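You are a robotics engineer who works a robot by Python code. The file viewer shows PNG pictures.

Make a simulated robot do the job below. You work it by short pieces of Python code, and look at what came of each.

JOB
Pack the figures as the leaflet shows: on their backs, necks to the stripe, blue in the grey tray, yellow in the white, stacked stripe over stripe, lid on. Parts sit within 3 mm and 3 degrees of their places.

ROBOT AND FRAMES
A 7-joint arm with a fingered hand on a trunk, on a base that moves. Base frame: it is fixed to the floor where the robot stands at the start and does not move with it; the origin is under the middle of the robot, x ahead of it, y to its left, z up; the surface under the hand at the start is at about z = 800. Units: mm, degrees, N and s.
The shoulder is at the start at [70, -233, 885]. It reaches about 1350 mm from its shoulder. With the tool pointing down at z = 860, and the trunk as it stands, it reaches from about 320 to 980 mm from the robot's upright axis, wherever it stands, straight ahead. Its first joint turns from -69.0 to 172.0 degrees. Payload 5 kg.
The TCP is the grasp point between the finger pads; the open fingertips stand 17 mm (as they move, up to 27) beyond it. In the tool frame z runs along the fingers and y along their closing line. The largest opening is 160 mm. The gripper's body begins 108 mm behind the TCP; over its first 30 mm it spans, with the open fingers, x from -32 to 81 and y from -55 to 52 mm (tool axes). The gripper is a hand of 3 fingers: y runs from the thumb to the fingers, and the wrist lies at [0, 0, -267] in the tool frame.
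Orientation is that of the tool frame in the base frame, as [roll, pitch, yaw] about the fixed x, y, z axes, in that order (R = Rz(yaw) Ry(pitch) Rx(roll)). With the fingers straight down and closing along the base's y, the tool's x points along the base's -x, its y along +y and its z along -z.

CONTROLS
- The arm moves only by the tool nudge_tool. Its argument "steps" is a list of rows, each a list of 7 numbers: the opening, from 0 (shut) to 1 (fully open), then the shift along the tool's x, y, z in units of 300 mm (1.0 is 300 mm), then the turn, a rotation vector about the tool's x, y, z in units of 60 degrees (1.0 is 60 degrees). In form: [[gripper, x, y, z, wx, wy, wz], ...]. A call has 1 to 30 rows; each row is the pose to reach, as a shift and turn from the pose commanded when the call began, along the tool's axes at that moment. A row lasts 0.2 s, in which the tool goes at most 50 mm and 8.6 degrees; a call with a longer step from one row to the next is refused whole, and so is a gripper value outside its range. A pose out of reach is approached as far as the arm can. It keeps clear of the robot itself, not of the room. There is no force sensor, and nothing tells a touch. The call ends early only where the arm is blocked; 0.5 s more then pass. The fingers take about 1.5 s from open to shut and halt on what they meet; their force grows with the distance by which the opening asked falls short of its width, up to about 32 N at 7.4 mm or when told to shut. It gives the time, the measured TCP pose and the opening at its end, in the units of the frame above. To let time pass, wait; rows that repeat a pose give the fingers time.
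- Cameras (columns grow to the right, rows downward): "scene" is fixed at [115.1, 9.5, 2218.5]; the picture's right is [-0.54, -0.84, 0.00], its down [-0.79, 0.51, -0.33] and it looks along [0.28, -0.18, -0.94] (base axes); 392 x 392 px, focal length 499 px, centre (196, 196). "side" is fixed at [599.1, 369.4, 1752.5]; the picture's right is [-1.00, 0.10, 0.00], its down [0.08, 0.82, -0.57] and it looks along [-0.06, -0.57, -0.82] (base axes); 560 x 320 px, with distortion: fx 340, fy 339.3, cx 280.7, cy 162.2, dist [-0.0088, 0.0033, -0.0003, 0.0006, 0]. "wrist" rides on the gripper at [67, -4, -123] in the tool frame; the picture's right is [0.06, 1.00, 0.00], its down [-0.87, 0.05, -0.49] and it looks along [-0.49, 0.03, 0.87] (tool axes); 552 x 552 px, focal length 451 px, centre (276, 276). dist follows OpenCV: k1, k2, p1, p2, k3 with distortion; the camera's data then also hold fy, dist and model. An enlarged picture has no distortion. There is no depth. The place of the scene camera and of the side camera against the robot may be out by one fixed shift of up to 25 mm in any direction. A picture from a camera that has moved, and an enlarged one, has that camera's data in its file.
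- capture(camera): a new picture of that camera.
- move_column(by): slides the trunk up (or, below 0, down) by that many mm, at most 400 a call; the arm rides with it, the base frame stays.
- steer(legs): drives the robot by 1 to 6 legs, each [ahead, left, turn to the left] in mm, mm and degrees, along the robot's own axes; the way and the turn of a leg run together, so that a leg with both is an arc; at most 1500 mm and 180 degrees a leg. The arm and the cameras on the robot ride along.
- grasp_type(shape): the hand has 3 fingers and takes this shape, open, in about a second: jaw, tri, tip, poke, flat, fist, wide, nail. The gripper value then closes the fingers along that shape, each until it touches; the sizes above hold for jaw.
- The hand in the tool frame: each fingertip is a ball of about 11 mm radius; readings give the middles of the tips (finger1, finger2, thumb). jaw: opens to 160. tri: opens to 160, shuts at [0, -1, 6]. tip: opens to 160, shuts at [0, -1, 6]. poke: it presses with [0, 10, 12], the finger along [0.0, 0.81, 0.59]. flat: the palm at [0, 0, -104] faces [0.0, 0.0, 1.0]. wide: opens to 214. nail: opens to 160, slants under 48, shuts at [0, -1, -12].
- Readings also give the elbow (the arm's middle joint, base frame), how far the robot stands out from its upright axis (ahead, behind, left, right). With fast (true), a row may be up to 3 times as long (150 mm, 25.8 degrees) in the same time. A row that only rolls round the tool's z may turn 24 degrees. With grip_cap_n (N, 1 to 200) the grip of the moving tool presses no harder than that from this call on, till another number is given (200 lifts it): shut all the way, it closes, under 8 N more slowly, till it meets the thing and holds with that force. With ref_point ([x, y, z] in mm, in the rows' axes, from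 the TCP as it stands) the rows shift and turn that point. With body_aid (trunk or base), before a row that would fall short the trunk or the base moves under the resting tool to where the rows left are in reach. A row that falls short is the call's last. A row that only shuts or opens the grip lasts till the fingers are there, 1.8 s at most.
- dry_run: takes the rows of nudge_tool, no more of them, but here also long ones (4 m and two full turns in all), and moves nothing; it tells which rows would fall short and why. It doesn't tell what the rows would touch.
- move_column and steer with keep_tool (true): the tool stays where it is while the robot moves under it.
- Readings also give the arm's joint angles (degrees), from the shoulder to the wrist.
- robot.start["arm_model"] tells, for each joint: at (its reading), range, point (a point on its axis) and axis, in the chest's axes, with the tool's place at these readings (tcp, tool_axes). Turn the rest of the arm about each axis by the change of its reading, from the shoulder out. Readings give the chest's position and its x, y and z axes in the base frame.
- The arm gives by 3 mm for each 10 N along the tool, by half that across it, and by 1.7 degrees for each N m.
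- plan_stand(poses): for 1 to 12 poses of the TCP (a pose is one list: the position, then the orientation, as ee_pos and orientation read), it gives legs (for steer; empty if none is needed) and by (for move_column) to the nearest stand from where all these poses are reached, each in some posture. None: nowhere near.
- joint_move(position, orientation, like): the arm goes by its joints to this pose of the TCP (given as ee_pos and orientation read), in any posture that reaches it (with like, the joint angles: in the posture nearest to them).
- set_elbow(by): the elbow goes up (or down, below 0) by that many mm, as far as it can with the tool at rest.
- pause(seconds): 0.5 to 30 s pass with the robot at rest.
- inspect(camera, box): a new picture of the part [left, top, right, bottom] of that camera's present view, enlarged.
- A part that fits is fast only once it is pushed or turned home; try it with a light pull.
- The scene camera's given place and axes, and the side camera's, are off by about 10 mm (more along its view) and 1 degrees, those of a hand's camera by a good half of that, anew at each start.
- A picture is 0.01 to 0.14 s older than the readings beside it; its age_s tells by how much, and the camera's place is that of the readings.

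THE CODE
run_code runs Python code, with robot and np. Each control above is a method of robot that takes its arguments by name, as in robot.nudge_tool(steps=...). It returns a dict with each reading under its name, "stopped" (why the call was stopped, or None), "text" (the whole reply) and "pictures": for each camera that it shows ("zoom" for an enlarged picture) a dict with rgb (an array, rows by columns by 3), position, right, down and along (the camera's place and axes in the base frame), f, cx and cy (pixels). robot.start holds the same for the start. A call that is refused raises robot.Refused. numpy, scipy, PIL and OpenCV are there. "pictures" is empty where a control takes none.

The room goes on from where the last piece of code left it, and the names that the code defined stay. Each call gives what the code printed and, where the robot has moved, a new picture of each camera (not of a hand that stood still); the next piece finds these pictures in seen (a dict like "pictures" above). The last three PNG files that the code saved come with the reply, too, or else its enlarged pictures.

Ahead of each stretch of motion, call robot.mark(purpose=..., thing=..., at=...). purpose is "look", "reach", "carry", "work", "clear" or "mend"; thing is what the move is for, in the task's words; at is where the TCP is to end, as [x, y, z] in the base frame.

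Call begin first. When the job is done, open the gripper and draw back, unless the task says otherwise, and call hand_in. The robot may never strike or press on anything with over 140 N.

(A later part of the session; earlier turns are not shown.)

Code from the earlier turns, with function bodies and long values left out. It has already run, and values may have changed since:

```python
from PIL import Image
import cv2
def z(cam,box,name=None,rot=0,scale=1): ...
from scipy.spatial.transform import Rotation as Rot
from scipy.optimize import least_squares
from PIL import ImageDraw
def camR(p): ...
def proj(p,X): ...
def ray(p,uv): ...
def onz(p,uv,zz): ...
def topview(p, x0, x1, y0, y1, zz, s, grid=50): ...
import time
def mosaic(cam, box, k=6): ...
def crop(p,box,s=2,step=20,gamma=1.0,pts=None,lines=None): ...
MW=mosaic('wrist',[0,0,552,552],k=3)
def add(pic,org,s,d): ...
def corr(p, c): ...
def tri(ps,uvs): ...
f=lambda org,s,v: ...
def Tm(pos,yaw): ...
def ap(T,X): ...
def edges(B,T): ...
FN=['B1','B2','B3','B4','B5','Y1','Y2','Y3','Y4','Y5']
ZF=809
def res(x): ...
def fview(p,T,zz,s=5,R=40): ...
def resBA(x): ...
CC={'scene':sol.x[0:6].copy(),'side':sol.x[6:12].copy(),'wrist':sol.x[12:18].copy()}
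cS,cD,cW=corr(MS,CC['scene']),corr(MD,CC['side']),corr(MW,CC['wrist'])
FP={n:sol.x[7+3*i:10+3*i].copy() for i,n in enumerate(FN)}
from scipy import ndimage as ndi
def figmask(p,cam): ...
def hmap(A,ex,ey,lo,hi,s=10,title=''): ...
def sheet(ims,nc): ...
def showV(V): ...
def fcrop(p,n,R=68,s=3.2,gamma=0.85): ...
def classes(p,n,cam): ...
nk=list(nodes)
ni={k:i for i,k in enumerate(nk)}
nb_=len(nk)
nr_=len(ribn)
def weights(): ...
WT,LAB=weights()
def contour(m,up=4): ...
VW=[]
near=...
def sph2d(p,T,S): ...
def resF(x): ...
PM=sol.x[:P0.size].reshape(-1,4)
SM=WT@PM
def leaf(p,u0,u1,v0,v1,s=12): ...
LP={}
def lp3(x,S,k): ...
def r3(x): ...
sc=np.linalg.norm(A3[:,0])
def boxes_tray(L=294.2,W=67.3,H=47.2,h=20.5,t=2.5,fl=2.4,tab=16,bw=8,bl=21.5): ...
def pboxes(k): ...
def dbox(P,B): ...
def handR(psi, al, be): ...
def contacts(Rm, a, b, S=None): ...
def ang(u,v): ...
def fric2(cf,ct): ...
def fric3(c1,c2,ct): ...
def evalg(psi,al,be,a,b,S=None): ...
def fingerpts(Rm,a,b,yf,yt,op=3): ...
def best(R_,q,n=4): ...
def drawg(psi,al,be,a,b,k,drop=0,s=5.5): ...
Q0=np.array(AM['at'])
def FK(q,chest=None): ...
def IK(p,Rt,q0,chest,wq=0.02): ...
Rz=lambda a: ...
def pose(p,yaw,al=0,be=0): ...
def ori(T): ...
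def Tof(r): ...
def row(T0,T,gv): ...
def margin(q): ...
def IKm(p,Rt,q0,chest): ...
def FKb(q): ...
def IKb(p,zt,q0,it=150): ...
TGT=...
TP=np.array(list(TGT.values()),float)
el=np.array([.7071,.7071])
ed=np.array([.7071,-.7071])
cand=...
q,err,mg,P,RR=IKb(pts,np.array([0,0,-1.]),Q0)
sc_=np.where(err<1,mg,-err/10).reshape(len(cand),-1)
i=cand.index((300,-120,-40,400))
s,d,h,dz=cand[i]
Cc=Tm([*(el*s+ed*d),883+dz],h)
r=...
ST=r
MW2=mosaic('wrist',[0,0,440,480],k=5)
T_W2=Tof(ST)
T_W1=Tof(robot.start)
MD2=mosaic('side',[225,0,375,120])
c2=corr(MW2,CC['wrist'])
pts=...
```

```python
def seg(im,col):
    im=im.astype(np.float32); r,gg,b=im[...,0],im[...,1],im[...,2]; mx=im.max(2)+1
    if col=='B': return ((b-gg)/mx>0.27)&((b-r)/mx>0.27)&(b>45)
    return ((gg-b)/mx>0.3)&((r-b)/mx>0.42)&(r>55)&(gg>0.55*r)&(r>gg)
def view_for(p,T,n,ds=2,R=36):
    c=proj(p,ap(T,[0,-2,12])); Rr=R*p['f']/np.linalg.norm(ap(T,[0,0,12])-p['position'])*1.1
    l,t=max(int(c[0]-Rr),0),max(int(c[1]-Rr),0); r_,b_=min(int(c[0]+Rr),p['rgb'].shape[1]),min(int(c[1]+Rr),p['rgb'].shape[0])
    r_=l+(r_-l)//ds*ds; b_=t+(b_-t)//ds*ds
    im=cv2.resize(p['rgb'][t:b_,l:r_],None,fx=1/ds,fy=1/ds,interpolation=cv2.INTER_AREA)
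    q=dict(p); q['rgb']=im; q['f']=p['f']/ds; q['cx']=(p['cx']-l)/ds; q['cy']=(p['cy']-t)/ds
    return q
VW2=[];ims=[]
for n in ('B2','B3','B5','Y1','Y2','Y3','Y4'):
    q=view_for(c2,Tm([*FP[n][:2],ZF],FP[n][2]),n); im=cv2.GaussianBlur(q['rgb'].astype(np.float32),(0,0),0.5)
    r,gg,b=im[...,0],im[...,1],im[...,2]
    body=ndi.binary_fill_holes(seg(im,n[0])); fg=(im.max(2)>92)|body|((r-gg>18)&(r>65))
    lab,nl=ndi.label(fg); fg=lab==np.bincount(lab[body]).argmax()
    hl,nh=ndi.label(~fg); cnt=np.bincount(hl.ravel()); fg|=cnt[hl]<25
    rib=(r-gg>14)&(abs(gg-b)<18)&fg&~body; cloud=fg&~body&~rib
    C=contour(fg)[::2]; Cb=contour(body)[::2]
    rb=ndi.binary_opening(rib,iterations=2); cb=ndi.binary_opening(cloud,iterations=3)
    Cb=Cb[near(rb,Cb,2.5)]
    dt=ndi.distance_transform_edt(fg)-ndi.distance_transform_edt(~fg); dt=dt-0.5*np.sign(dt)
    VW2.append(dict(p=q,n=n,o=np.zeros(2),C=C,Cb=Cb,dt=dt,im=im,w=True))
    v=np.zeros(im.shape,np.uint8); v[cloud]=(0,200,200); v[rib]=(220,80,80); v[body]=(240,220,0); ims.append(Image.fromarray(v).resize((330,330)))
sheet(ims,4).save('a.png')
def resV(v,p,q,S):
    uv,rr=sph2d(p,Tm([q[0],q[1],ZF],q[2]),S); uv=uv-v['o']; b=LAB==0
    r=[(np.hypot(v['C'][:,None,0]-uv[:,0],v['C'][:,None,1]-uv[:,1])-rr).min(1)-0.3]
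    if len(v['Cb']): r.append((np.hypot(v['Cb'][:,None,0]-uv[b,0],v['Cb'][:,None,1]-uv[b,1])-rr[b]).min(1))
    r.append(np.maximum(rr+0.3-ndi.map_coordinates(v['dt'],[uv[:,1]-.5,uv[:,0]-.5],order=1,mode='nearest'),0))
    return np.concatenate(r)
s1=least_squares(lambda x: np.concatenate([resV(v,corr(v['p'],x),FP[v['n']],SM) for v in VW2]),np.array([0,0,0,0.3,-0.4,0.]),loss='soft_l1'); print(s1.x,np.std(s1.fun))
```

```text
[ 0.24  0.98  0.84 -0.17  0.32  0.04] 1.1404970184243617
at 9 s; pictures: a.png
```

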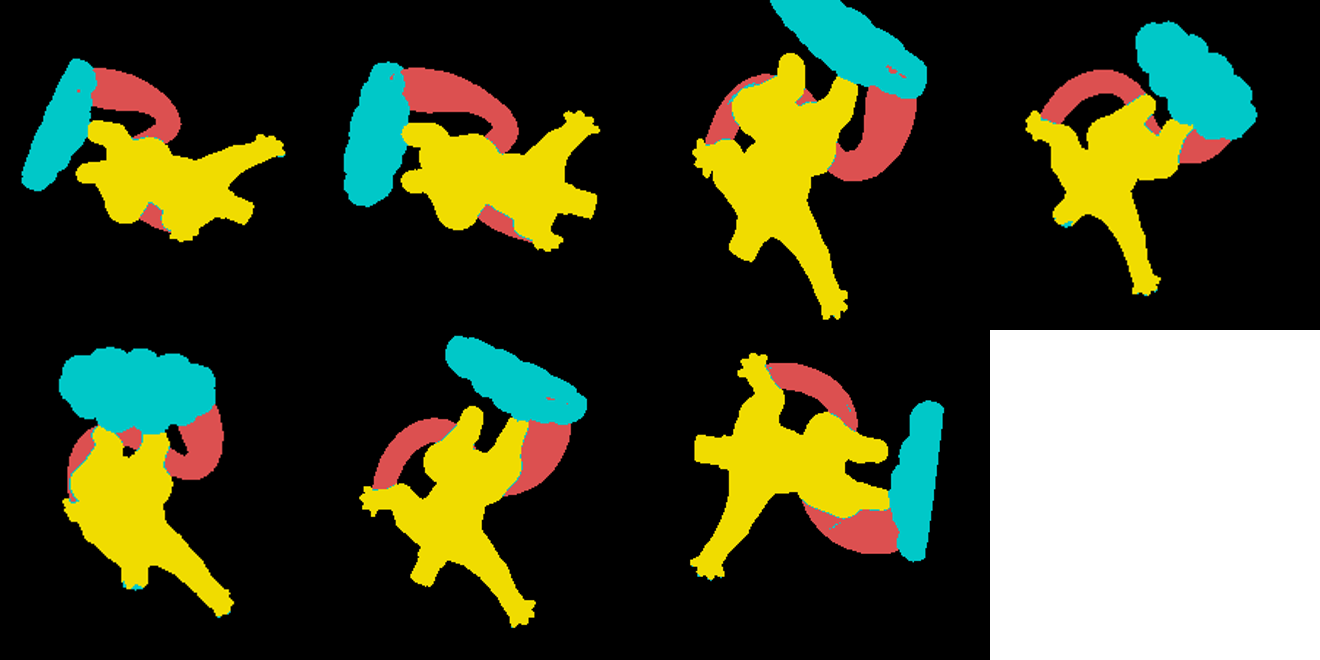

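```python
N0={k:PM[ni[k]].copy() for k in nk}
N0['nt']=np.array([0.4,22,12.7,2.8]); N0['nb']=np.array([1.2,16,12.7,3.1]); N0['lh']=np.array([-20.8,16,24,2.3]); N0['sh']=np.array([18.2,17,0.2,2.2]); N0['sw']=np.array([16.6,15.3,2,1.9])
N0['c2']=np.array([3,6,13.5,6]); N0['lc']=np.array([1,-11,17,3.3]); N0['rc']=np.array([11.3,-6.5,15.5,3.4]); N0['lu']=np.array([-8,12,16.5,3.7])
for i,a in enumerate(np.arange(5)*2*np.pi/5): N0['n%d'%i]=np.array([0.3+1.7*np.cos(a),24,12.7+1.7*np.sin(a),1.1])
for i,v in enumerate([(-20.5,19,23.5),(-22.5,18,25),(-23.2,16,25.8),(-22.3,13.6,25.3)]): N0['f%d'%i]=np.array([*v,0.9])
for i,v in enumerate([(17,19.7,0),(19.3,19.2,-1.3),(20.5,16.5,-1)]): N0['g%d'%i]=np.array([*v,0.9])
links=[('nt','nb'),('ch','c2'),('c2','be'),('be','pe'),('ch','ls'),('ls','lu'),('lu','le'),('le','lw'),('lw','lh'),('ch','ss'),('ss','se'),('se','sw'),('sw','sh'),('pe','lp'),('lp','lk'),('lk','lc'),('lc','la'),('la','lt'),('pe','rp'),('rp','rk'),('rk','rc'),('rc','ra'),('ra','rt')]+[('nt','n%d'%i) for i in range(5)]+[('lh','f%d'%i) for i in range(4)]+[('sh','g%d'%i) for i in range(3)]
rib0=PM[nb_:nb_+nr_].copy(); NC=16
nk=list(N0); ni={k:i for i,k in enumerate(nk)}; nb_=len(nk)
cl=[(6.5+13*np.cos(a),-24.9+0.12*13*np.cos(a),10.7+12*np.sin(a)-1.5*np.cos(a),3.4) for a in np.arange(NC)*2*np.pi/NC]
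P0=np.vstack([[N0[k] for k in nk],rib0,cl])
def weights():
    Wt=[];lab=[]
    def sg(i,j,l):
        n=int(np.linalg.norm(P0[i,:3]-P0[j,:3])/1.6)+2
        for t in np.linspace(0,1,n):
            w=np.zeros(len(P0)); w[i]+=1-t; w[j]+=t; Wt.append(w); lab.append(l)
    for a,b in links: sg(ni[a],ni[b],0)
    for i in range(nr_-1): sg(nb_+i,nb_+i+1,1)
    c0=nb_+nr_
    for i in range(NC):
        for t in ((1,0.7,0.35) if i%2 else (1,0.7)):
            w=np.zeros(len(P0)); w[c0:]+=(1-t)/NC; w[c0+i]+=t; Wt.append(w); lab.append(2)
    Wt=np.array(Wt);lab=np.array(lab); _,u=np.unique(Wt.round(5),axis=0,return_index=True); u=np.sort(u)
    return Wt[u],lab[u]
WT,LAB=weights(); print(WT.shape)
VWs=[dict(v,C=v['C'][::2],Cb=v['Cb'][::2]) for v in VW]
def resF2(x):
    P=x[:P0.size].reshape(-1,4); S=WT@P; dp=x[P0.size:P0.size+30].reshape(-1,3); cw=x[-6:]; r=[]
    for v in VWs: r.append(resV(v,v['p'],FP[v['n']]+dp[FN.index(v['n'])],S)*1.0)
    for v in VW2: r.append(resV(v,corr(v['p'],cw),FP[v['n']]+dp[FN.index(v['n'])],S))
    r.append(((P-P0)/np.array([1.5,1.5,1.5,0.5])).ravel()); r.append((dp*2).ravel())
    return np.concatenate(r)
t0=time.time()
sol=least_squares(resF2,np.r_[P0.ravel(),np.zeros(30),s1.x],loss='soft_l1',max_nfev=12)
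print(time.time()-t0,np.sqrt(np.mean(sol.fun**2)))
PM=sol.x[:P0.size].reshape(-1,4); SM=WT@PM; dp=sol.x[P0.size:P0.size+30].reshape(-1,3); cw2=sol.x[-6:]
for i,n in enumerate(FN): FP[n]=FP[n]+dp[i]
for i,k in enumerate(nk): print(k,PM[i])
print(PM[nb_:],dp,cw2)
def overlay(q,T,S=None,s=2,labs=(0,1,2),col='yellow'):
    S=SM if S is None else S
    uv,rr=sph2d(q,T,S); H,W=q['rgb'].shape[:2]; I=cv2.resize(q['rgb'],None,fx=s,fy=s,interpolation=cv2.INTER_CUBIC)
    for l,c in zip(labs,((255,0,255),(0,255,0),(255,255,0))):
        m=np.zeros(I.shape[:2],np.uint8)
        for a,b in zip(uv[LAB==l],rr[LAB==l]): cv2.circle(m,(int((a[0]*s-.5)*16),int((a[1]*s-.5)*16)),int(b*s*16),255,-1,shift=4)
        cs,_=cv2.findContours(m,cv2.RETR_LIST,cv2.CHAIN_APPROX_NONE); cv2.drawContours(I,cs,-1,c,1)
    return Image.fromarray(I)
sheet([overlay(corr(v['p'],cw2),Tm([*FP[v['n']][:2],ZF],FP[v['n']][2]),s=2) for v in VW2],3).save('a.png')
```

```text
(201, 62)
136.30323553085327 0.7804676359972098
nt [ 1.06 19.63 12.32  2.94]
nb [ 1.6  15.87 13.02  3.96]
ch [ 2.47 11.07 14.09  7.04]
be [ 1.9  -0.43 14.02  3.4 ]
pe [ 6.99 -1.93 14.51  5.43]
ls [-3.16 11.18 14.36  5.1 ]
le [-12.12  12.74  18.48   3.18]
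lw [-19.36  16.01  22.64   2.29]
lh [-20.1   15.98  23.34   2.04]
ss [10.43 13.6   9.86  3.99]
se [13.86 11.51  6.01  2.85]
sw [16.58 15.52  2.67  2.18]
sh [18.85 17.79 -0.01  1.67]
lp [ 0.45 -3.11 13.92  5.26]
lk [ 1.2  -8.99 21.25  4.6 ]
la [  0.51 -12.8   12.76   2.94]
lt [  2.15 -20.59  14.25   1.99]
rp [ 8.6  -2.13 12.25  4.13]
rk [12.08 -2.15 17.91  4.61]
ra [10.01 -9.18 12.33  2.88]
rt [ 11.48 -13.77  15.08   2.44]
c2 [ 2.97  6.77 13.07  7.15]
lc [  0.86 -10.44  17.11   3.3 ]
rc [12.26 -6.77 15.58  2.05]
lu [-8.48 12.07 16.45  3.73]
n0 [ 1.7  24.04 12.61  1.55]
n1 [ 0.2  23.96 14.47  1.1 ]
n2 [-1.03 24.14 13.92  0.75]
n3 [-1.49 23.74 12.5   1.16]
n4 [ 0.9  22.6   9.56  0.98]
f0 [-21.41  19.4   24.     0.8 ]
f1 [-22.94  17.47  24.6    0.89]
f2 [-23.26  15.2   24.89   0.77]
f3 [-21.96  13.27  24.52   0.88]
g0 [16.41 19.68  0.83  0.68]
g1 [20.36 18.05 -1.56  0.47]
g2 [20.53 15.72 -0.42  0.72]
[[ 18.31  12.11  -0.06   2.49]
 [ 19.03   4.39  -1.28   2.84]
 [ 17.07  -2.17  -1.27   2.64]
 [ 11.89  -5.44  -2.     2.59]
 [  4.4   -5.12  -3.26   0.58]
 [ -2.76   0.02  -1.98   2.48]
 [ -8.27  -4.15   3.6    2.26]
 [ -9.32 -12.19   6.97   3.8 ]
 [ -6.61 -19.74   7.55   5.09]
 [ 21.28 -23.48   7.2    2.54]
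 [ 19.21 -22.98  13.8    3.4 ]
 [ 14.72 -23.33  18.76   3.89]
 [  7.11 -21.09  11.97   3.35]
 [  8.29 -24.08  22.86   4.02]
 [  1.36 -27.71  24.78   0.69]
 [ -1.77 -26.31  21.87   2.63]
 [ -4.91 -26.64  17.84   3.02]
 [ -7.39 -27.02  11.13   3.08]
 [ -5.85 -27.34   4.44   2.72]
 [ -3.46 -27.     2.33   2.61]
 [  1.72 -25.79  -0.82   3.34]
 [  8.08 -25.07  -1.18   3.01]
 [ 10.09 -25.61  -1.23   2.12]
 [ 15.38 -23.32   0.63   3.88]
 [ 19.47 -22.54   5.94   3.83]] [[ 0.07 -0.06  0.07]
 [-0.03 -0.03  0.13]
 [-0.1  -0.05  0.1 ]
 [ 0.06  0.05 -0.01]
 [ 0.03  0.05  0.13]
 [ 0.    0.02 -0.38]
 [-0.11  0.07  0.04]
 [-0.13  0.01  0.08]
 [ 0.05  0.03 -0.14]
 [ 0.07  0.1   0.02]] [-0.73  0.76  0.69 -0.2   0.45  0.08]
at 9 s; pictures: a.png
```

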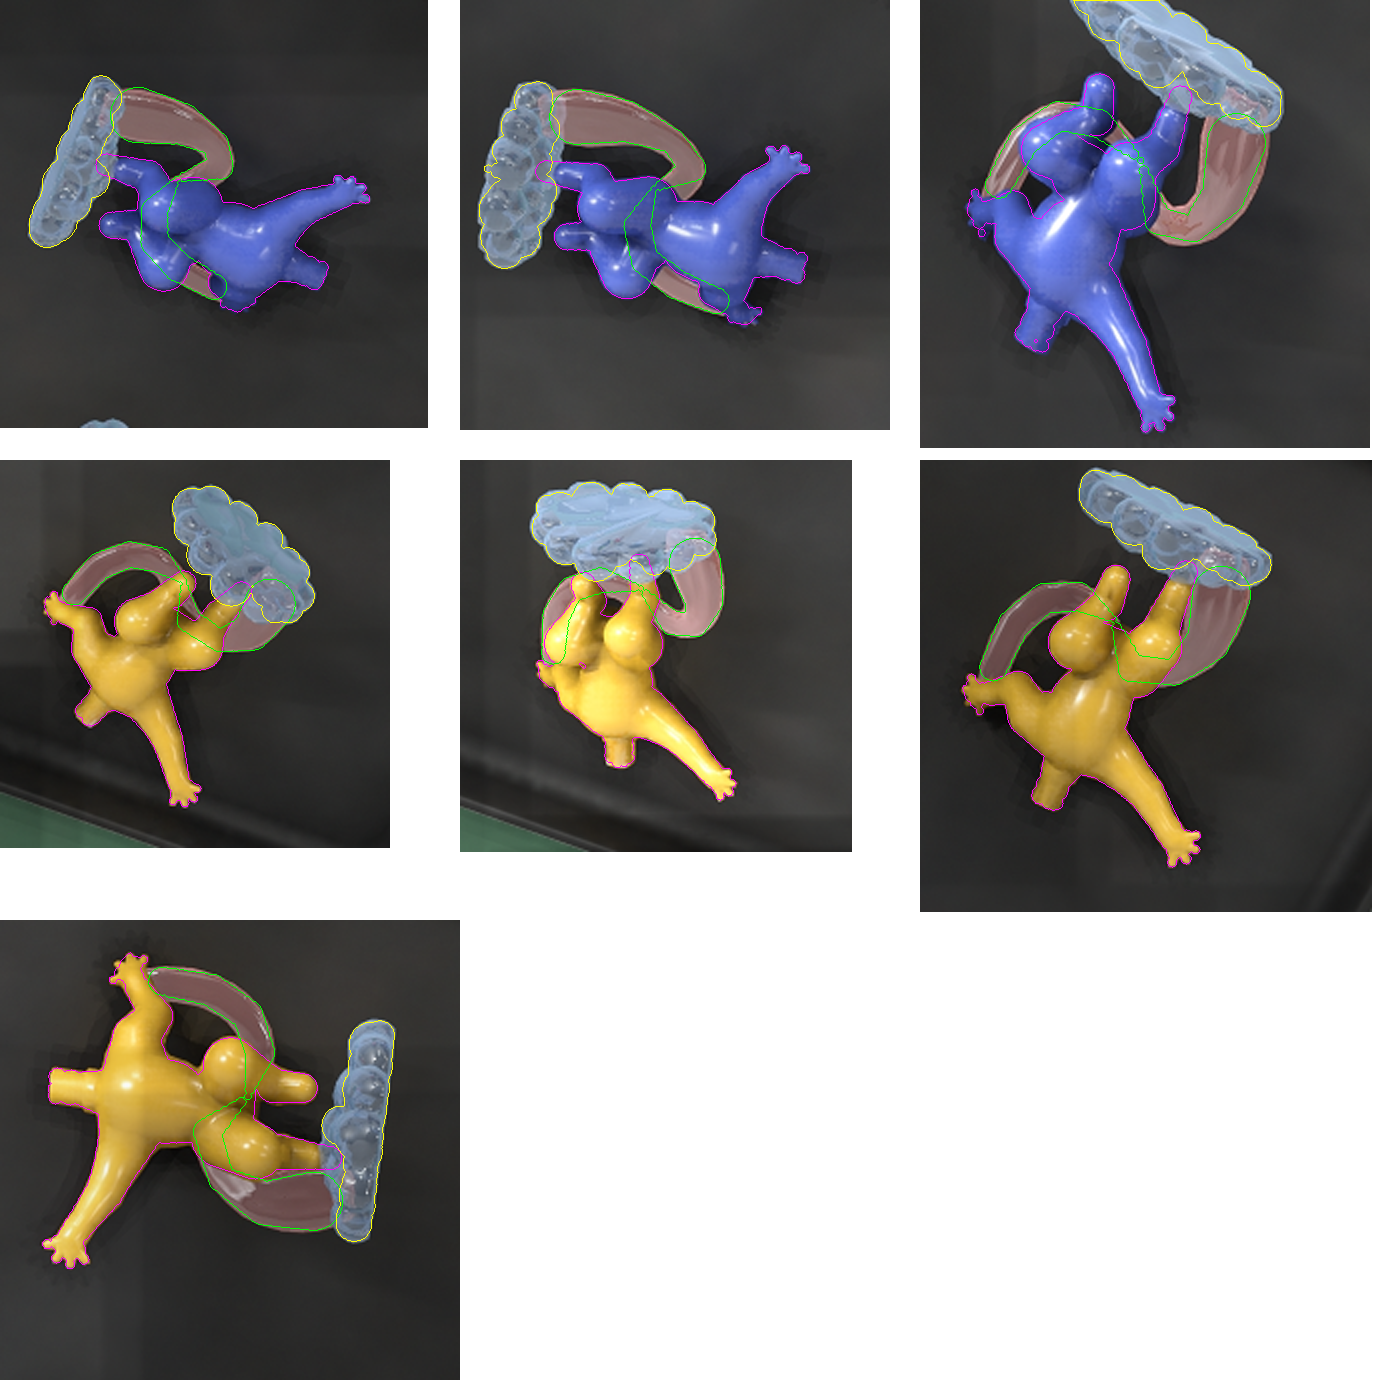

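```python
# leaflet: dark outline -> fit
gI=LP['p3']['rgb'].astype(np.float32); bm=ndi.binary_fill_holes(ndi.binary_opening((im_:=cv2.GaussianBlur(gI,(0,0),1.2))[...,2]-im_[...,0]>12,iterations=1))
cm=(im_[...,2]-im_[...,0]>10)|((im_[...,0]-im_[...,2]>20)&(im_[...,0]>125))
def sil3(x,k):
    return lp3(x,SM[:,:3],k),SM[:,3]*sc
dark=cv2.GaussianBlur(gI.sum(2),(0,0),2.0); dark=dark-cv2.GaussianBlur(dark,(0,0),8)
def rim(uv,rr,grow=0):
    a=np.arange(24)*2*np.pi/24; Pp=(uv[:,None]+(rr[:,None,None]+grow)*np.stack([np.cos(a),np.sin(a)],-1)).reshape(-1,2); idx=np.repeat(np.arange(len(uv)),24)
    d=(np.linalg.norm(Pp[:,None]-uv,axis=-1)-rr-grow).min(1); k=d>-0.2; return Pp[k],idx[k]
from scipy.optimize import minimize
def cost3(x,grow):
    c=0
    for k in (1,2,3):
        uv,rr=sil3([x[0],x[1],x[2],7.0],k); Pp,idx=rim(uv,rr,grow); kk=~((LAB[idx]==2)&(SM[idx,2]<8)); c+=ndi.map_coordinates(dark,[Pp[kk,1]-.5,Pp[kk,0]-.5],order=1).mean()
    return c
for grow in (0,1.5):
    s_=minimize(cost3,[-1,2.3,-7],args=(grow,),method='Nelder-Mead',options=dict(xatol=.03,fatol=.01,initial_simplex=np.array([-1,2.3,-7])+np.vstack([np.zeros(3),np.diag([.6,.6,2])]))); print(s_.x,s_.fun)
# flat face of the base from the edge-on view
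v=VW2[-1]; q=corr(v['p'],cw2); C=v['C']; Ti=np.linalg.inv(Tm([*FP['Y4'][:2],ZF],FP['Y4'][2]))
E=ap(Ti,onz(q,C,ZF+11)); e=E[(E[:,1]<-25)&(E[:,0]>-5)&(E[:,0]<18)]; k=np.polyfit(e[:,0],e[:,1],1); print('face',np.degrees(np.arctan(k[0])),k[1],np.std(e[:,1]-np.polyval(k,e[:,0])))
print((SM[:,2]-SM[:,3]).min())
for yw in (-8,-7,-6):
    Sp=ap(Tm([0,0,0],yw),SM[:,:3]); lo,hi=(Sp-SM[:,3:]).min(0),(Sp+SM[:,3:]).max(0); print(yw,hi-lo,(hi+lo)/2)
```

```text
[-1.17  2.38 -7.8 ] -138.2371826171875
[-1.15  2.04 -8.38] -94.11131286621094
face 7.909206789611244 -28.987552724251994 0.07504130631988837
-4.593776740794091
-8 [44.93 54.24 31.48] [ 0.78 -2.   11.14]
-7 [45.02 54.36 31.48] [ 0.5  -1.97 11.14]
-6 [45.09 54.58 31.48] [ 0.23 -2.01 11.14]
at 9 s; pictures: none, as the robot has not moved
```

```python
NOM=np.array([-0.9,2.1,7.0,-7.9]); TN=Tm(NOM[:3],NOM[3]); TNi=np.linalg.inv(TN)
SP=np.c_[ap(TN,SM[:,:3]),SM[:,3]]
# fill the flat face of the base with extra spheres for contact tests
ex=[(x,-28.99+0.139*x+3.0,zz,3.0) for x in np.arange(-6,20,2) for zz in np.arange(0,25,2) if ((x-6.5)/12.5)**2+((zz-11+0.1*(x-6.5))/12.3)**2<1]
ex=np.array(ex); SP=np.vstack([SP,np.c_[ap(TN,ex[:,:3]),ex[:,3]]])
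def mkgrasp(psi,al,be,a,b):
    Rm,yf,yt,f2,f3,gap,cs=evalg(psi,al,be,np.array([a],float),np.array([b],float))
    T=np.eye(4); T[:3,:3]=Rm; T[:3,3]=Rm@[a,(yf[0]+yt[0])/2+0.5,b]
    return dict(T=T,w=yf[0]-yt[0]-23,f2=f2[0],f3=f3[0],gap=gap[0],par=(psi,al,be,a,b))
def tipballs(T,w,up=(0,)): 
    return ap(T,np.array([[x,y,zz-u] for u in up for x,y,zz in((15,w/2+11,6),(-15,w/2+11,6),(0,-w/2-12,5))]))
def clear(G,k,drop=0,op=4): return min(dbox(tipballs(G['T'],G['w']+o,(0,8,16,24))+[0,0,drop],pboxes(k)).min()-11 for o in (0,op/2,op))
for psi in (182,186,190):
    for a in (-16,-17.5,-19,-20.5,-22):
        G=mkgrasp(psi,0,0,a,-38.3); print(psi,a,'w %.1f f2 %.0f gap %.0f'%(G['w'],G['f2'],G['gap']),'clr',[round(clear(G,k),1) for k in (2,4)],tipballs(G['T'],G['w']).ravel().round(1))
for psi,a,b in ((191,3,-31),(191,5,-31),(191,7,-31),(195,9,-31),(169,-3,-31),(169,-5,-31),(169,-7,-31)):
    G=mkgrasp(psi,0,0,a,b); print(psi,a,'w %.1f f2 %.0f gap %.0f'%(G['w'],G['f2'],G['gap']),'clr',[round(clear(G,k,6),1) for k in (0,2,4)],tipballs(G['T'],G['w']).ravel().round(1))
```

```text
182 -16 w 50.4 f2 39 gap 51 clr [np.float64(1.3), np.float64(1.2)] [  0.3 -37.2  32.3 -29.7 -38.3  32.3 -17.3  35.6  33.3]
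182 -17.5 w 50.6 f2 28 gap 55 clr [np.float64(1.3), np.float64(1.3)] [ -1.2 -37.2  32.3 -31.2 -38.3  32.3 -18.8  35.8  33.3]
182 -19 w 50.6 f2 24 gap 136 clr [np.float64(1.3), np.float64(1.3)] [ -2.7 -37.2  32.3 -32.7 -38.3  32.3 -20.3  35.8  33.3]
182 -20.5 w 50.4 f2 21 gap 136 clr [np.float64(1.3), np.float64(1.3)] [ -4.2 -37.2  32.3 -34.2 -38.3  32.3 -21.8  35.6  33.3]
182 -22 w 49.9 f2 26 gap 136 clr [np.float64(1.3), np.float64(1.3)] [ -5.7 -37.2  32.3 -35.7 -38.2  32.3 -23.2  35.2  33.3]
186 -16 w 52.5 f2 30 gap 57 clr [np.float64(1.5), np.float64(-1.2)] [  3.  -37.7  32.3 -26.9 -40.8  32.3 -19.9  35.8  33.3]
186 -17.5 w 52.1 f2 35 gap 136 clr [np.float64(1.4), np.float64(0.2)] [  1.4 -37.5  32.3 -28.4 -40.6  32.3 -21.3  35.7  33.3]
186 -19 w 51.5 f2 24 gap 136 clr [np.float64(1.3), np.float64(1.3)] [ -0.1 -37.2  32.3 -29.9 -40.4  32.3 -22.8  35.3  33.3]
186 -20.5 w 51.0 f2 21 gap 136 clr [np.float64(1.3), np.float64(1.3)] [ -1.6 -37.2  32.3 -31.5 -40.4  32.3 -24.3  34.8  33.3]
186 -22 w 50.2 f2 26 gap 136 clr [np.float64(1.3), np.float64(1.3)] [ -3.1 -37.2  32.3 -33.  -40.4  32.3 -25.7  34.   33.3]
190 -16 w 53.8 f2 21 gap 137 clr [np.float64(1.4), np.float64(-3.6)] [  5.6 -37.6  32.3 -23.9 -42.8  32.3 -22.5  35.4  33.3]
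190 -17.5 w 53.4 f2 26 gap 137 clr [np.float64(1.5), np.float64(-2.2)] [  4.1 -37.7  32.3 -25.4 -42.9  32.3 -23.9  34.9  33.3]
190 -19 w 52.6 f2 31 gap 137 clr [np.float64(1.5), np.float64(-0.8)] [  2.6 -37.6  32.3 -27.  -42.8  32.3 -25.3  34.2  33.3]
190 -20.5 w 51.4 f2 37 gap 136 clr [np.float64(1.4), np.float64(0.5)] [  1.  -37.4  32.3 -28.5 -42.6  32.3 -26.7  33.3  33.3]
190 -22 w 50.1 f2 28 gap 136 clr [np.float64(1.3), np.float64(1.3)] [ -0.5 -37.2  32.3 -30.1 -42.5  32.3 -28.   32.2  33.3]
191 3 w 49.6 f2 32 gap 1 clr [np.float64(-2.7), np.float64(-0.5), np.float64(-11.7)] [ 24.8 -33.   25.   -4.7 -38.7  25.   -3.8  35.4  26. ]
191 5 w 49.3 f2 37 gap 1 clr [np.float64(-1.1), np.float64(-0.5), np.float64(-11.8)] [ 26.6 -31.9  25.   -2.9 -37.6  25.   -1.9  36.2  26. ]
191 7 w 49.8 f2 30 gap 4 clr [np.float64(-0.5), np.float64(-0.5), np.float64(-11.8)] [ 28.6 -31.9  25.   -0.8 -37.6  25.   -0.   36.7  26. ]
195 9 w 50.1 f2 33 gap 26 clr [np.float64(-0.5), np.float64(-0.5), np.float64(-8.5)] [ 32.9 -30.1  25.    3.9 -37.9  25.   -0.5  36.6  26. ]
169 -3 w 50.3 f2 32 gap 5 clr [np.float64(-12.0), np.float64(-0.5), np.float64(-2.8)] [  4.9 -37.9  25.  -24.6 -32.2  25.    4.1  36.9  26. ]
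169 -5 w 50.4 f2 30 gap 38 clr [np.float64(-12.0), np.float64(-0.5), np.float64(-1.0)] [  2.8 -37.9  25.  -26.6 -32.1  25.    2.1  37.   26. ]
169 -7 w 49.8 f2 29 gap 39 clr [np.float64(-11.8), np.float64(-0.5), np.float64(-0.5)] [  0.8 -37.6  25.  -28.6 -31.9  25.    0.   36.7  26. ]
at 9 s; pictures: none, as the robot has not moved
```

```python
from scipy.spatial.transform import Slerp
LOG=[]
def up(T,dz): T=T.copy(); T[2,3]+=dz; return T
def yawof(T): return np.degrees(np.arctan2(T[1,1],T[0,1]))-90
def path(T0,T1,lift=0,land=0,turn=None,vmax=40,wmax=8.0,vend=6,via=None):
    # rows of poses from T0 to T1: straight up by lift, across, straight down by land, corners blended
    p0,p1=T0[:3,3],T1[:3,3]; a=p0+[0,0,lift]; b=p1+[0,0,land]
    Pw=[p0,a]+([np.array(v,float) for v in via] if via else [])+[b,p1]
    Ls=[np.linalg.norm(Pw[i+1]-Pw[i]) for i in range(len(Pw)-1)]
    dy=(yawof(T1)-yawof(T0)+180)%360-180
    if turn is not None: dy+=360*round((turn-dy)/360)
    R0,R1=T0[:3,:3],Rz(-dy)@T1[:3,:3]; rv=Rot.from_matrix(R1@R0.T).as_rotvec()
    angt=np.hypot(dy,np.degrees(np.linalg.norm(rv)))
    cross=max(sum(Ls[1:-1]),1e-6); crossL=max(cross,angt*vmax/wmax*0.75,1e-3)
    Ls=[Ls[0]]+[l/cross*crossL for l in Ls[1:-1]]+[Ls[-1]]
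    cs=np.r_[0,np.cumsum(np.array(Ls)+1e-9)]; N=600; u=np.linspace(0,cs[-1],N)
    Pp=np.stack([np.interp(u,cs,[p[i] for p in Pw]) for i in range(3)],1); fr=np.interp(u,[cs[1],cs[-2]],[0,1])
    cand=[l for l in (lift,land) if l>0]+([60] if via else [])
    if cand:
        k=int(min(min(cand)*0.6,40)/cs[-1]*N)
        if k>0:
            def sm(v):
                e=np.concatenate([2*v[:1]-v[k:0:-1],v,2*v[-1:]-v[-2:-k-2:-1]]); return ndi.uniform_filter1d(e,2*k+1,axis=0)[k:-k]
            Pp=sm(Pp); fr=sm(fr)
    dl=np.linalg.norm(np.diff(Pp,axis=0),axis=1); da=np.abs(np.diff(fr))*angt
    s=np.r_[0,np.cumsum(np.maximum(dl,da*vmax/wmax))]; sm_=(s[1:]+s[:-1])/2
    v=np.minimum(vmax,np.minimum(np.sqrt(vend**2+2*12*sm_),np.sqrt((vend*0.5)**2+2*8*(s[-1]-sm_))))
    t=np.r_[0,np.cumsum(np.diff(s)/v+1e-12)]; n=max(int(np.ceil(t[-1])),1); out=[]
    for tt in np.linspace(0,t[-1],n+1)[1:]:
        T=np.eye(4); T[:3,3]=[np.interp(tt,t,Pp[:,i]) for i in range(3)]; fq=np.interp(tt,t,fr)
        T[:3,:3]=Rz(dy*fq)@Rot.from_rotvec(rv*fq).as_matrix()@R0; out.append(T)
    out[-1]=T1.copy(); return out
GV=[1.0]
def run(Ts,ws,dry=False,**kw):
    global ST
    if np.isscalar(ws): ws=[ws]*len(Ts)
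    T0=Tof(ST)
    while len(Ts):
        rows=[row(T0,T,np.clip(w/160,0,1)) for T,w in zip(Ts[:30],ws[:30])]
        if dry: print(len(Ts),robot.dry_run(steps=rows)['text']); return
        r=robot.nudge_tool(steps=rows,**kw); ST=r; GV[0]=ws[:30][-1]; Te=Ts[:30][-1]; LOG.append(r['text'])
        D=np.linalg.inv(Te)@Tof(r)
        print('t',r['t'],'pos',r['ee_pos'],'ori',r['orientation'],'err',(Tof(r)[:3,3]-Te[:3,3]).round(1),Rot.from_matrix(D[:3,:3]).as_rotvec(degrees=True).round(2),'w',r['width'],'tips',r['fingertips'],'q',r['joint angles'],'stop',r['stopped'])
        if r['stopped']: print(r['text']); return r
        T0=Te; Ts=Ts[30:]; ws=ws[30:]
    return r
def TF(n): return Tm([*FP[n][:2],ZF],FP[n][2])
GA=mkgrasp(187,0,0,-17.5,-36.5); print(GA,[clear(GA,k) for k in (2,4)])
Tg=TF('B5')@TNi@GA['T']; print(Tg[:3,3],yawof(Tg))
def nbclear(Tg,w,me,left):
    Pb=tipballs(Tg,w,(0,10,20)); return {n:round(float((np.linalg.norm(Pb[:,None]-ap(TF(n),SM[:,:3]),axis=-1)-SM[:,3]).min()-11),1) for n in left if n!=me}
print(nbclear(Tg,GA['w']+14,'B5',FN))
Ts=path(Tof(ST),up(Tg,40)); run(Ts,66,dry=True)
```

```text
{'T': array([[  0.99,   0.12,   0.  , -17.33],
       [  0.12,  -0.99,   0.  ,  -2.42],
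       [  0.  ,   0.  ,  -1.  ,  36.5 ],
       [  0.  ,   0.  ,   0.  ,   1.  ]]), 'w': np.float64(52.92386492248936), 'f2': np.float64(31.375592348557728), 'f3': np.float64(180.0), 'gap': np.float64(136.75105055218313), 'par': (187, 0, 0, -17.5, -36.5)} [np.float64(-0.18287814589288587), np.float64(-0.366879549731598)]
[ 342.66 -400.71  838.5 ] 24.58128519829698
{'B1': 101.9, 'B2': 92.4, 'B3': 17.6, 'B4': 46.8, 'Y1': 145.2, 'Y2': 88.7, 'Y3': 98.3, 'Y4': 31.2, 'Y5': 58.1}
12 every row is in reach
fingertips at the last pose, as now bent (base frame): [[292.0, -323.0, 874.0], [319.0, -311.0, 874.0], [381.0, -483.0, 875.0]]
at 9 s; pictures: scene, wrist, side
```

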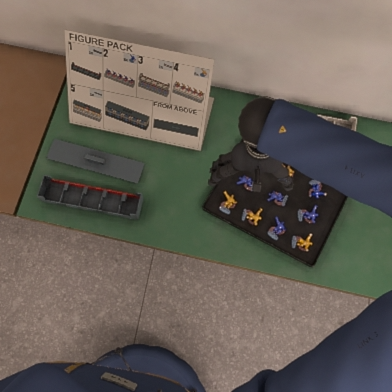

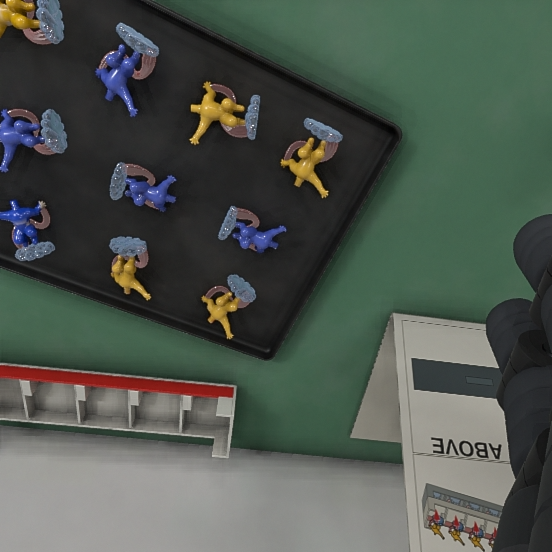

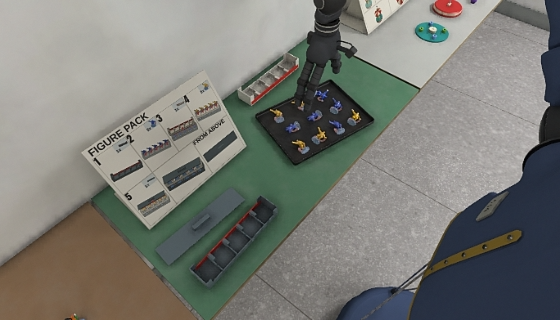

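```python
robot.mark(purpose='reach',thing='blue figure',at=list(map(float,Tg[:3,3])))
r=run(Ts,66); print(r['text'])
```

```text
t 12.3 pos [342.8, -399.6, 881.4] ori [179.9, 0.1, -155.7] err [0.1 1.1 2.9] [-0.1  -0.1   0.28] w 65.5 tips [[14.9, 43.4, 5.7], [-15.8, 43.3, 6.3], [0.3, -44.9, 4.3]] q [114.7, 55.1, -129.0, 121.3, -67.4, 2.4, -3.7] stop None
t: 12.3
ee_pos: [342.8, -399.6, 881.4]
orientation: [179.9, 0.1, -155.7]
width: 65.5
shape: jaw
fingertips: [[14.9, 43.4, 5.7], [-15.8, 43.3, 6.3], [0.3, -44.9, 4.3]]
joint angles: [114.7, 55.1, -129.0, 121.3, -67.4, 2.4, -3.7]
elbow: [-37.5, -483.6, 1408.2]
joints allow a turn about the tool's z of: [180.0, -170.0]
trunk travel left (down, up): [-675.0, 265.0]
robot x, y, heading: [115.9, 280.0, -41.5]
stands out: [713.0, 280.0, 280.0, 781.0]
chest position: [113.0, 276.2, 1284.6]
chest axes: [[0.7493, -0.6622, -0.0038], [0.6622, 0.7493, 0.0049], [-0.0004, -0.0062, 1.0]]
at 12 s; pictures: scene, wrist, side
```

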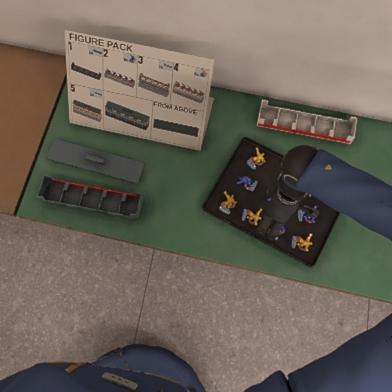

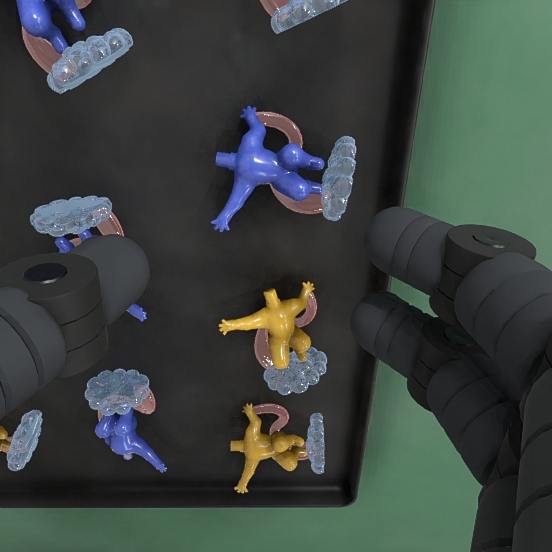

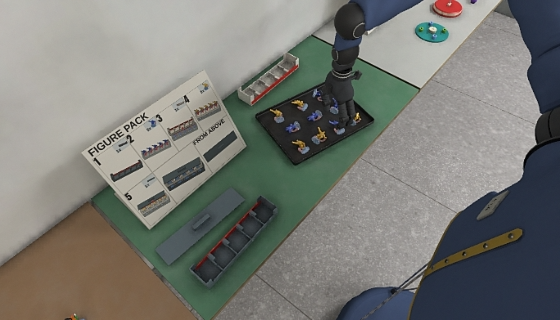

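```python
MW3=mosaic('wrist',[0,0,552,552],k=3); T_W3=Tof(ST); ST3=ST
MD3=mosaic('side',[300,30,385,140]); MS3=mosaic('scene',[240,85,370,260])
c3=corr(MW3,CC['wrist'])
I=crop(c3,[0,0,1656,1656],s=1,step=100,gamma=0.7); d=ImageDraw.Draw(I)
def circ(d,p,T,S,col='cyan',o=(0,0),s=1):
    uv,rr=sph2d(p,T,np.array(S,float))
    for a,b in zip((uv-o)*s,rr*s): d.ellipse([a[0]-b,a[1]-b,a[0]+b,a[1]+b],outline=col)
S=[[*t,11] for t in ST['fingertips']]; circ(d,c3,T_W3,S)
for n in FN: circ(d,c3,TF(n),PM[[ni['nt'],ni['lh'],ni['sh'],ni['lk']]],'magenta')
I.resize((1300,1300),Image.LANCZOS).save('a.png')
p=corr(MD3,CC['side']); I=crop(p,[0,0,510,660],s=2,step=50,gamma=0.6); circ(ImageDraw.Draw(I),p,T_W3,S,s=2); I.save('b.png')
p=corr(MS3,CC['scene']); I=crop(p,[0,0,780,1050],s=1.4,step=50,gamma=0.7); circ(ImageDraw.Draw(I),p,T_W3,S,s=1.4); I.save('c.png')
```

```text
at 12 s; pictures: a.png, b.png, c.png
```

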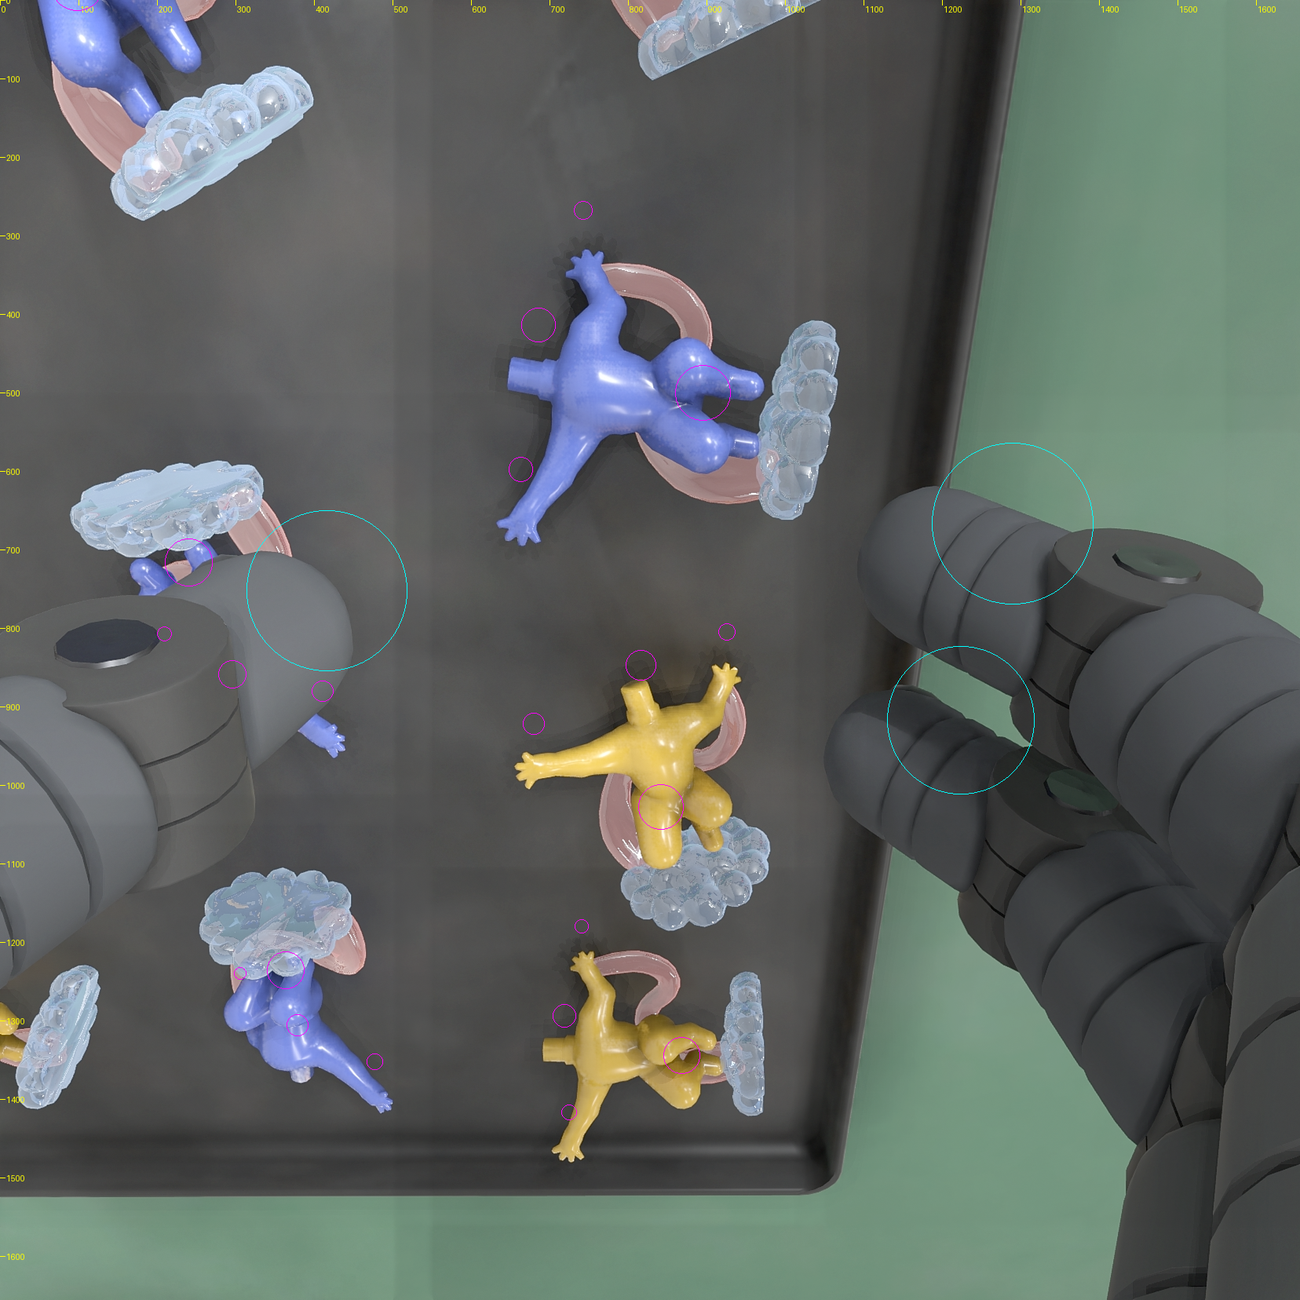

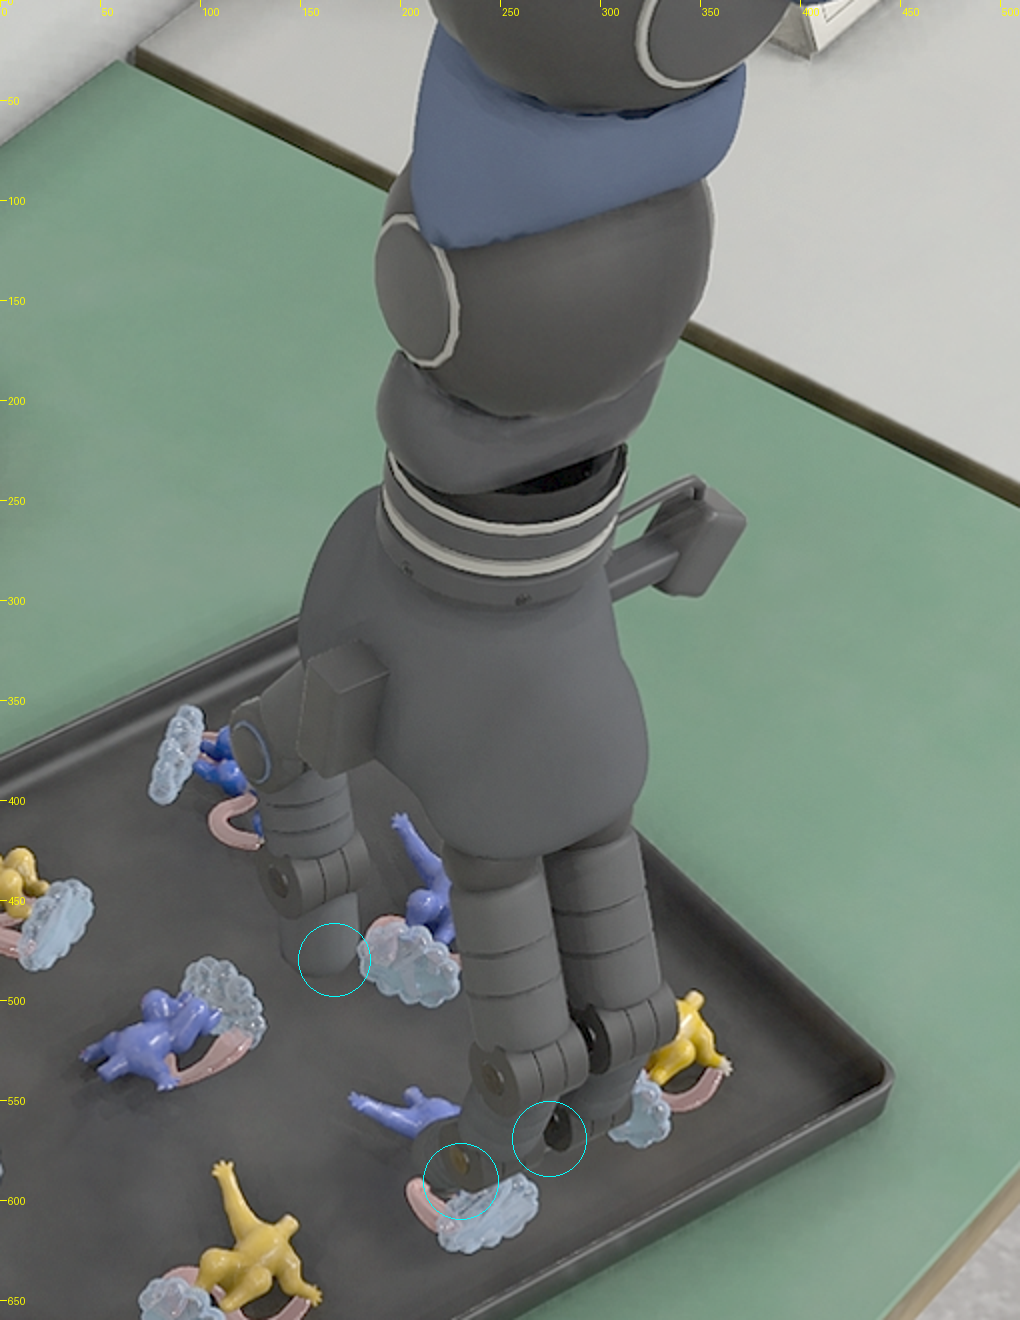

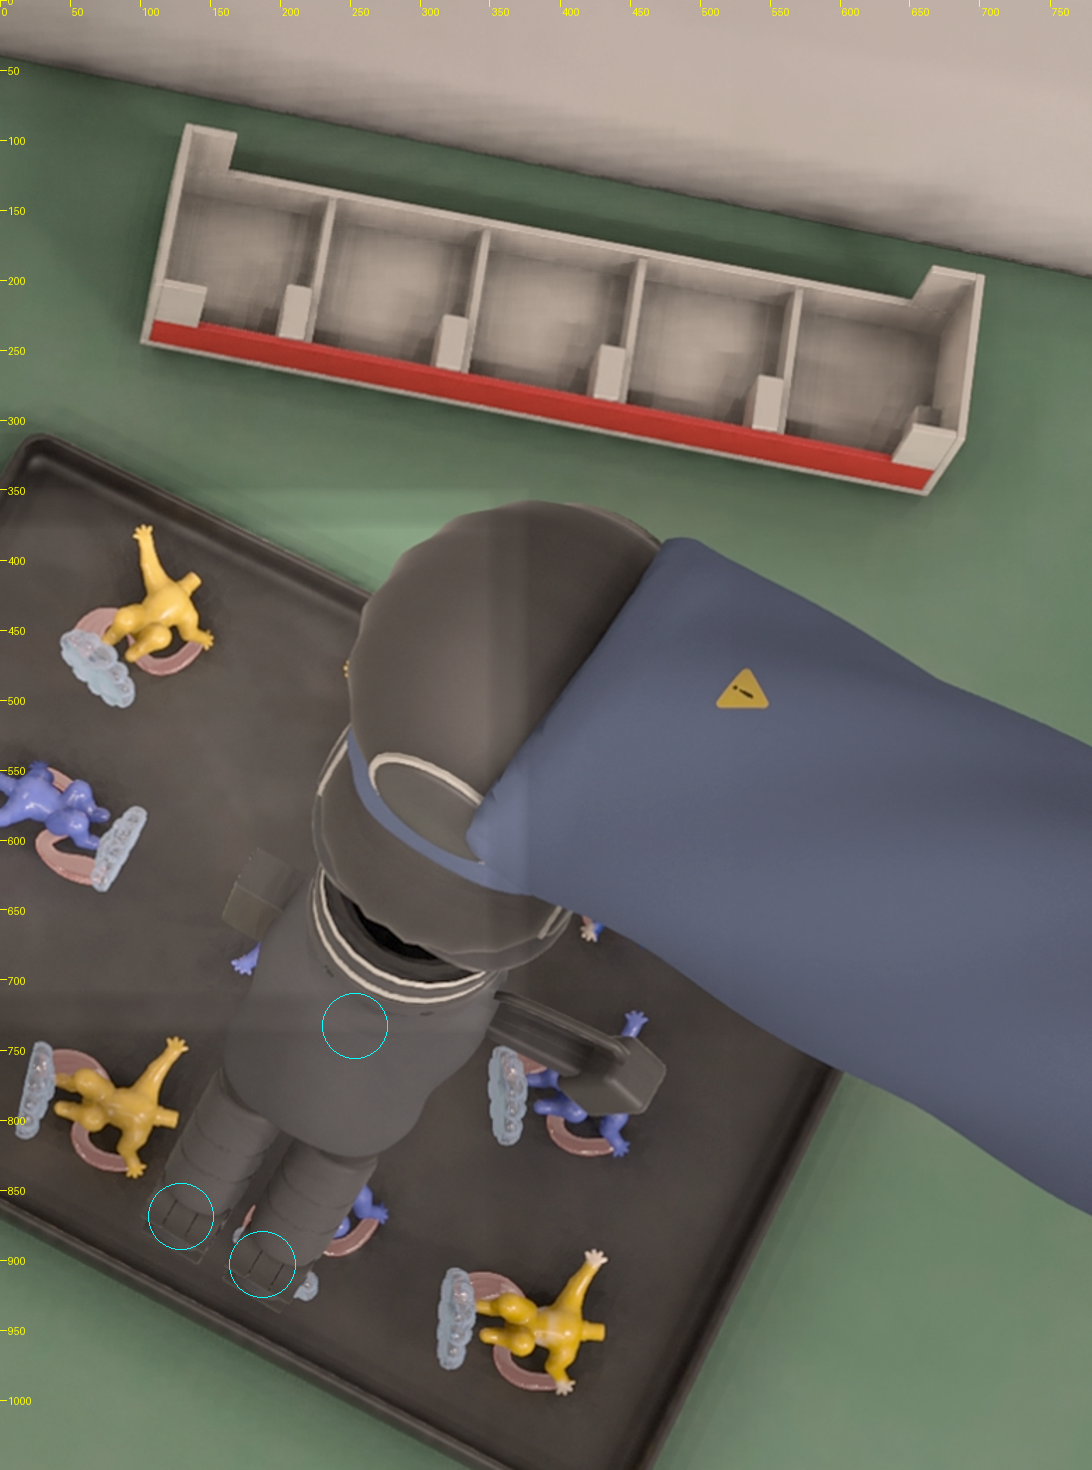

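```python
def mkview(p,T,n,ds=2,R=40):
    q=view_for(p,T,n,ds,R); im=cv2.GaussianBlur(q['rgb'].astype(np.float32),(0,0),0.5)
    body=ndi.binary_fill_holes(seg(im,n[0])); lab,nl=ndi.label(body); cnt=np.bincount(lab.ravel()); cnt[0]=0; body=lab==cnt.argmax()
    dt=ndi.distance_transform_edt(body)-ndi.distance_transform_edt(~body); dt=dt-0.5*np.sign(dt)
    return dict(p=q,n=n,C=contour(body),dt=dt,body=body)
def resB(v,p,T,grow=0.0):
    S=SM[LAB==0]; uv,rr=sph2d(p,T,S)
    return (np.hypot(v['C'][:,None,0]-uv[:,0],v['C'][:,None,1]-uv[:,1])-rr).min(1)-grow
c3a=corr(c3,np.array([2,-13,0,0,0,0.]))
V3=[mkview(c3a,TF(n),n) for n in ('B5','Y4','Y3','B2')]
x=np.zeros(6)
for fs in (5,1,0.5):
    s_=least_squares(lambda x: np.concatenate([resB(v,corr(v['p'],x),TF(v['n'])) for v in V3]),x,loss='cauchy',f_scale=fs); x=s_.x; print(x,np.median(abs(s_.fun)))
c3w=corr(c3a,x); c2w=corr(c2,cw2); c1w=cW
sheet([overlay(corr(v['p'],x),TF(v['n']),s=2) for v in V3],2).save('a.png')
def Tcam(p): T=np.eye(4); T[:3,:3]=camR(p).T; T[:3,3]=p['position']; return T
for raw,cw_ in ((MW,c1w),(MW2,c2w),(MW3,c3w)):
    D=np.linalg.inv(Tcam(raw))@Tcam(cw_); print(D[:3,3],Rot.from_matrix(D[:3,:3]).as_rotvec(degrees=True),'world shift',cw_['position']-raw['position'])
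for raw,T in ((MW,T_W1),(MW2,T_W2),(MW3,T_W3)): print((np.linalg.inv(T)@Tcam(raw)).round(4)[:3].ravel().tolist())
crop(MW3,[1000,550,1656,1300],s=1.7,step=50,gamma=0.6).save('b.png')
crop(MW3,[0,620,560,1250],s=1.9,step=50,gamma=0.6).save('c.png')
```

```text
[-3.62  4.38 -0.94 -0.04  0.38  0.16] 0.6332783788623573
[-4.21  4.43 -0.85 -0.02  0.54  0.23] 0.6317988353168964
[-4.42  4.47 -0.82 -0.01  0.6   0.27] 0.6291265801160293
[-1.25 -0.72  1.15] [-0.12  0.23 -0.  ] world shift [ 0.02 -1.25 -1.35]
[-1.98  0.05  1.84] [-0.32  0.68  0.08] world shift [-0.47 -2.14 -1.58]
[-3.67 -9.24  0.35] [-0.13  0.83  0.27] world shift [-5.23 -6.92 -4.87]
[0.0655, -0.8688, -0.4907, 68.2082, 0.9978, 0.0563, 0.0335, -3.8187, -0.0015, -0.4919, 0.8707, -122.9811]
[0.0634, -0.8687, -0.4913, 66.2683, 0.998, 0.0563, 0.0293, -3.5396, 0.0022, -0.4922, 0.8705, -121.8976]
[0.0624, -0.8685, -0.4918, 65.1287, 0.998, 0.0552, 0.0293, -5.5041, 0.0017, -0.4926, 0.8702, -122.2236]
at 12 s; pictures: a.png, b.png, c.png
```

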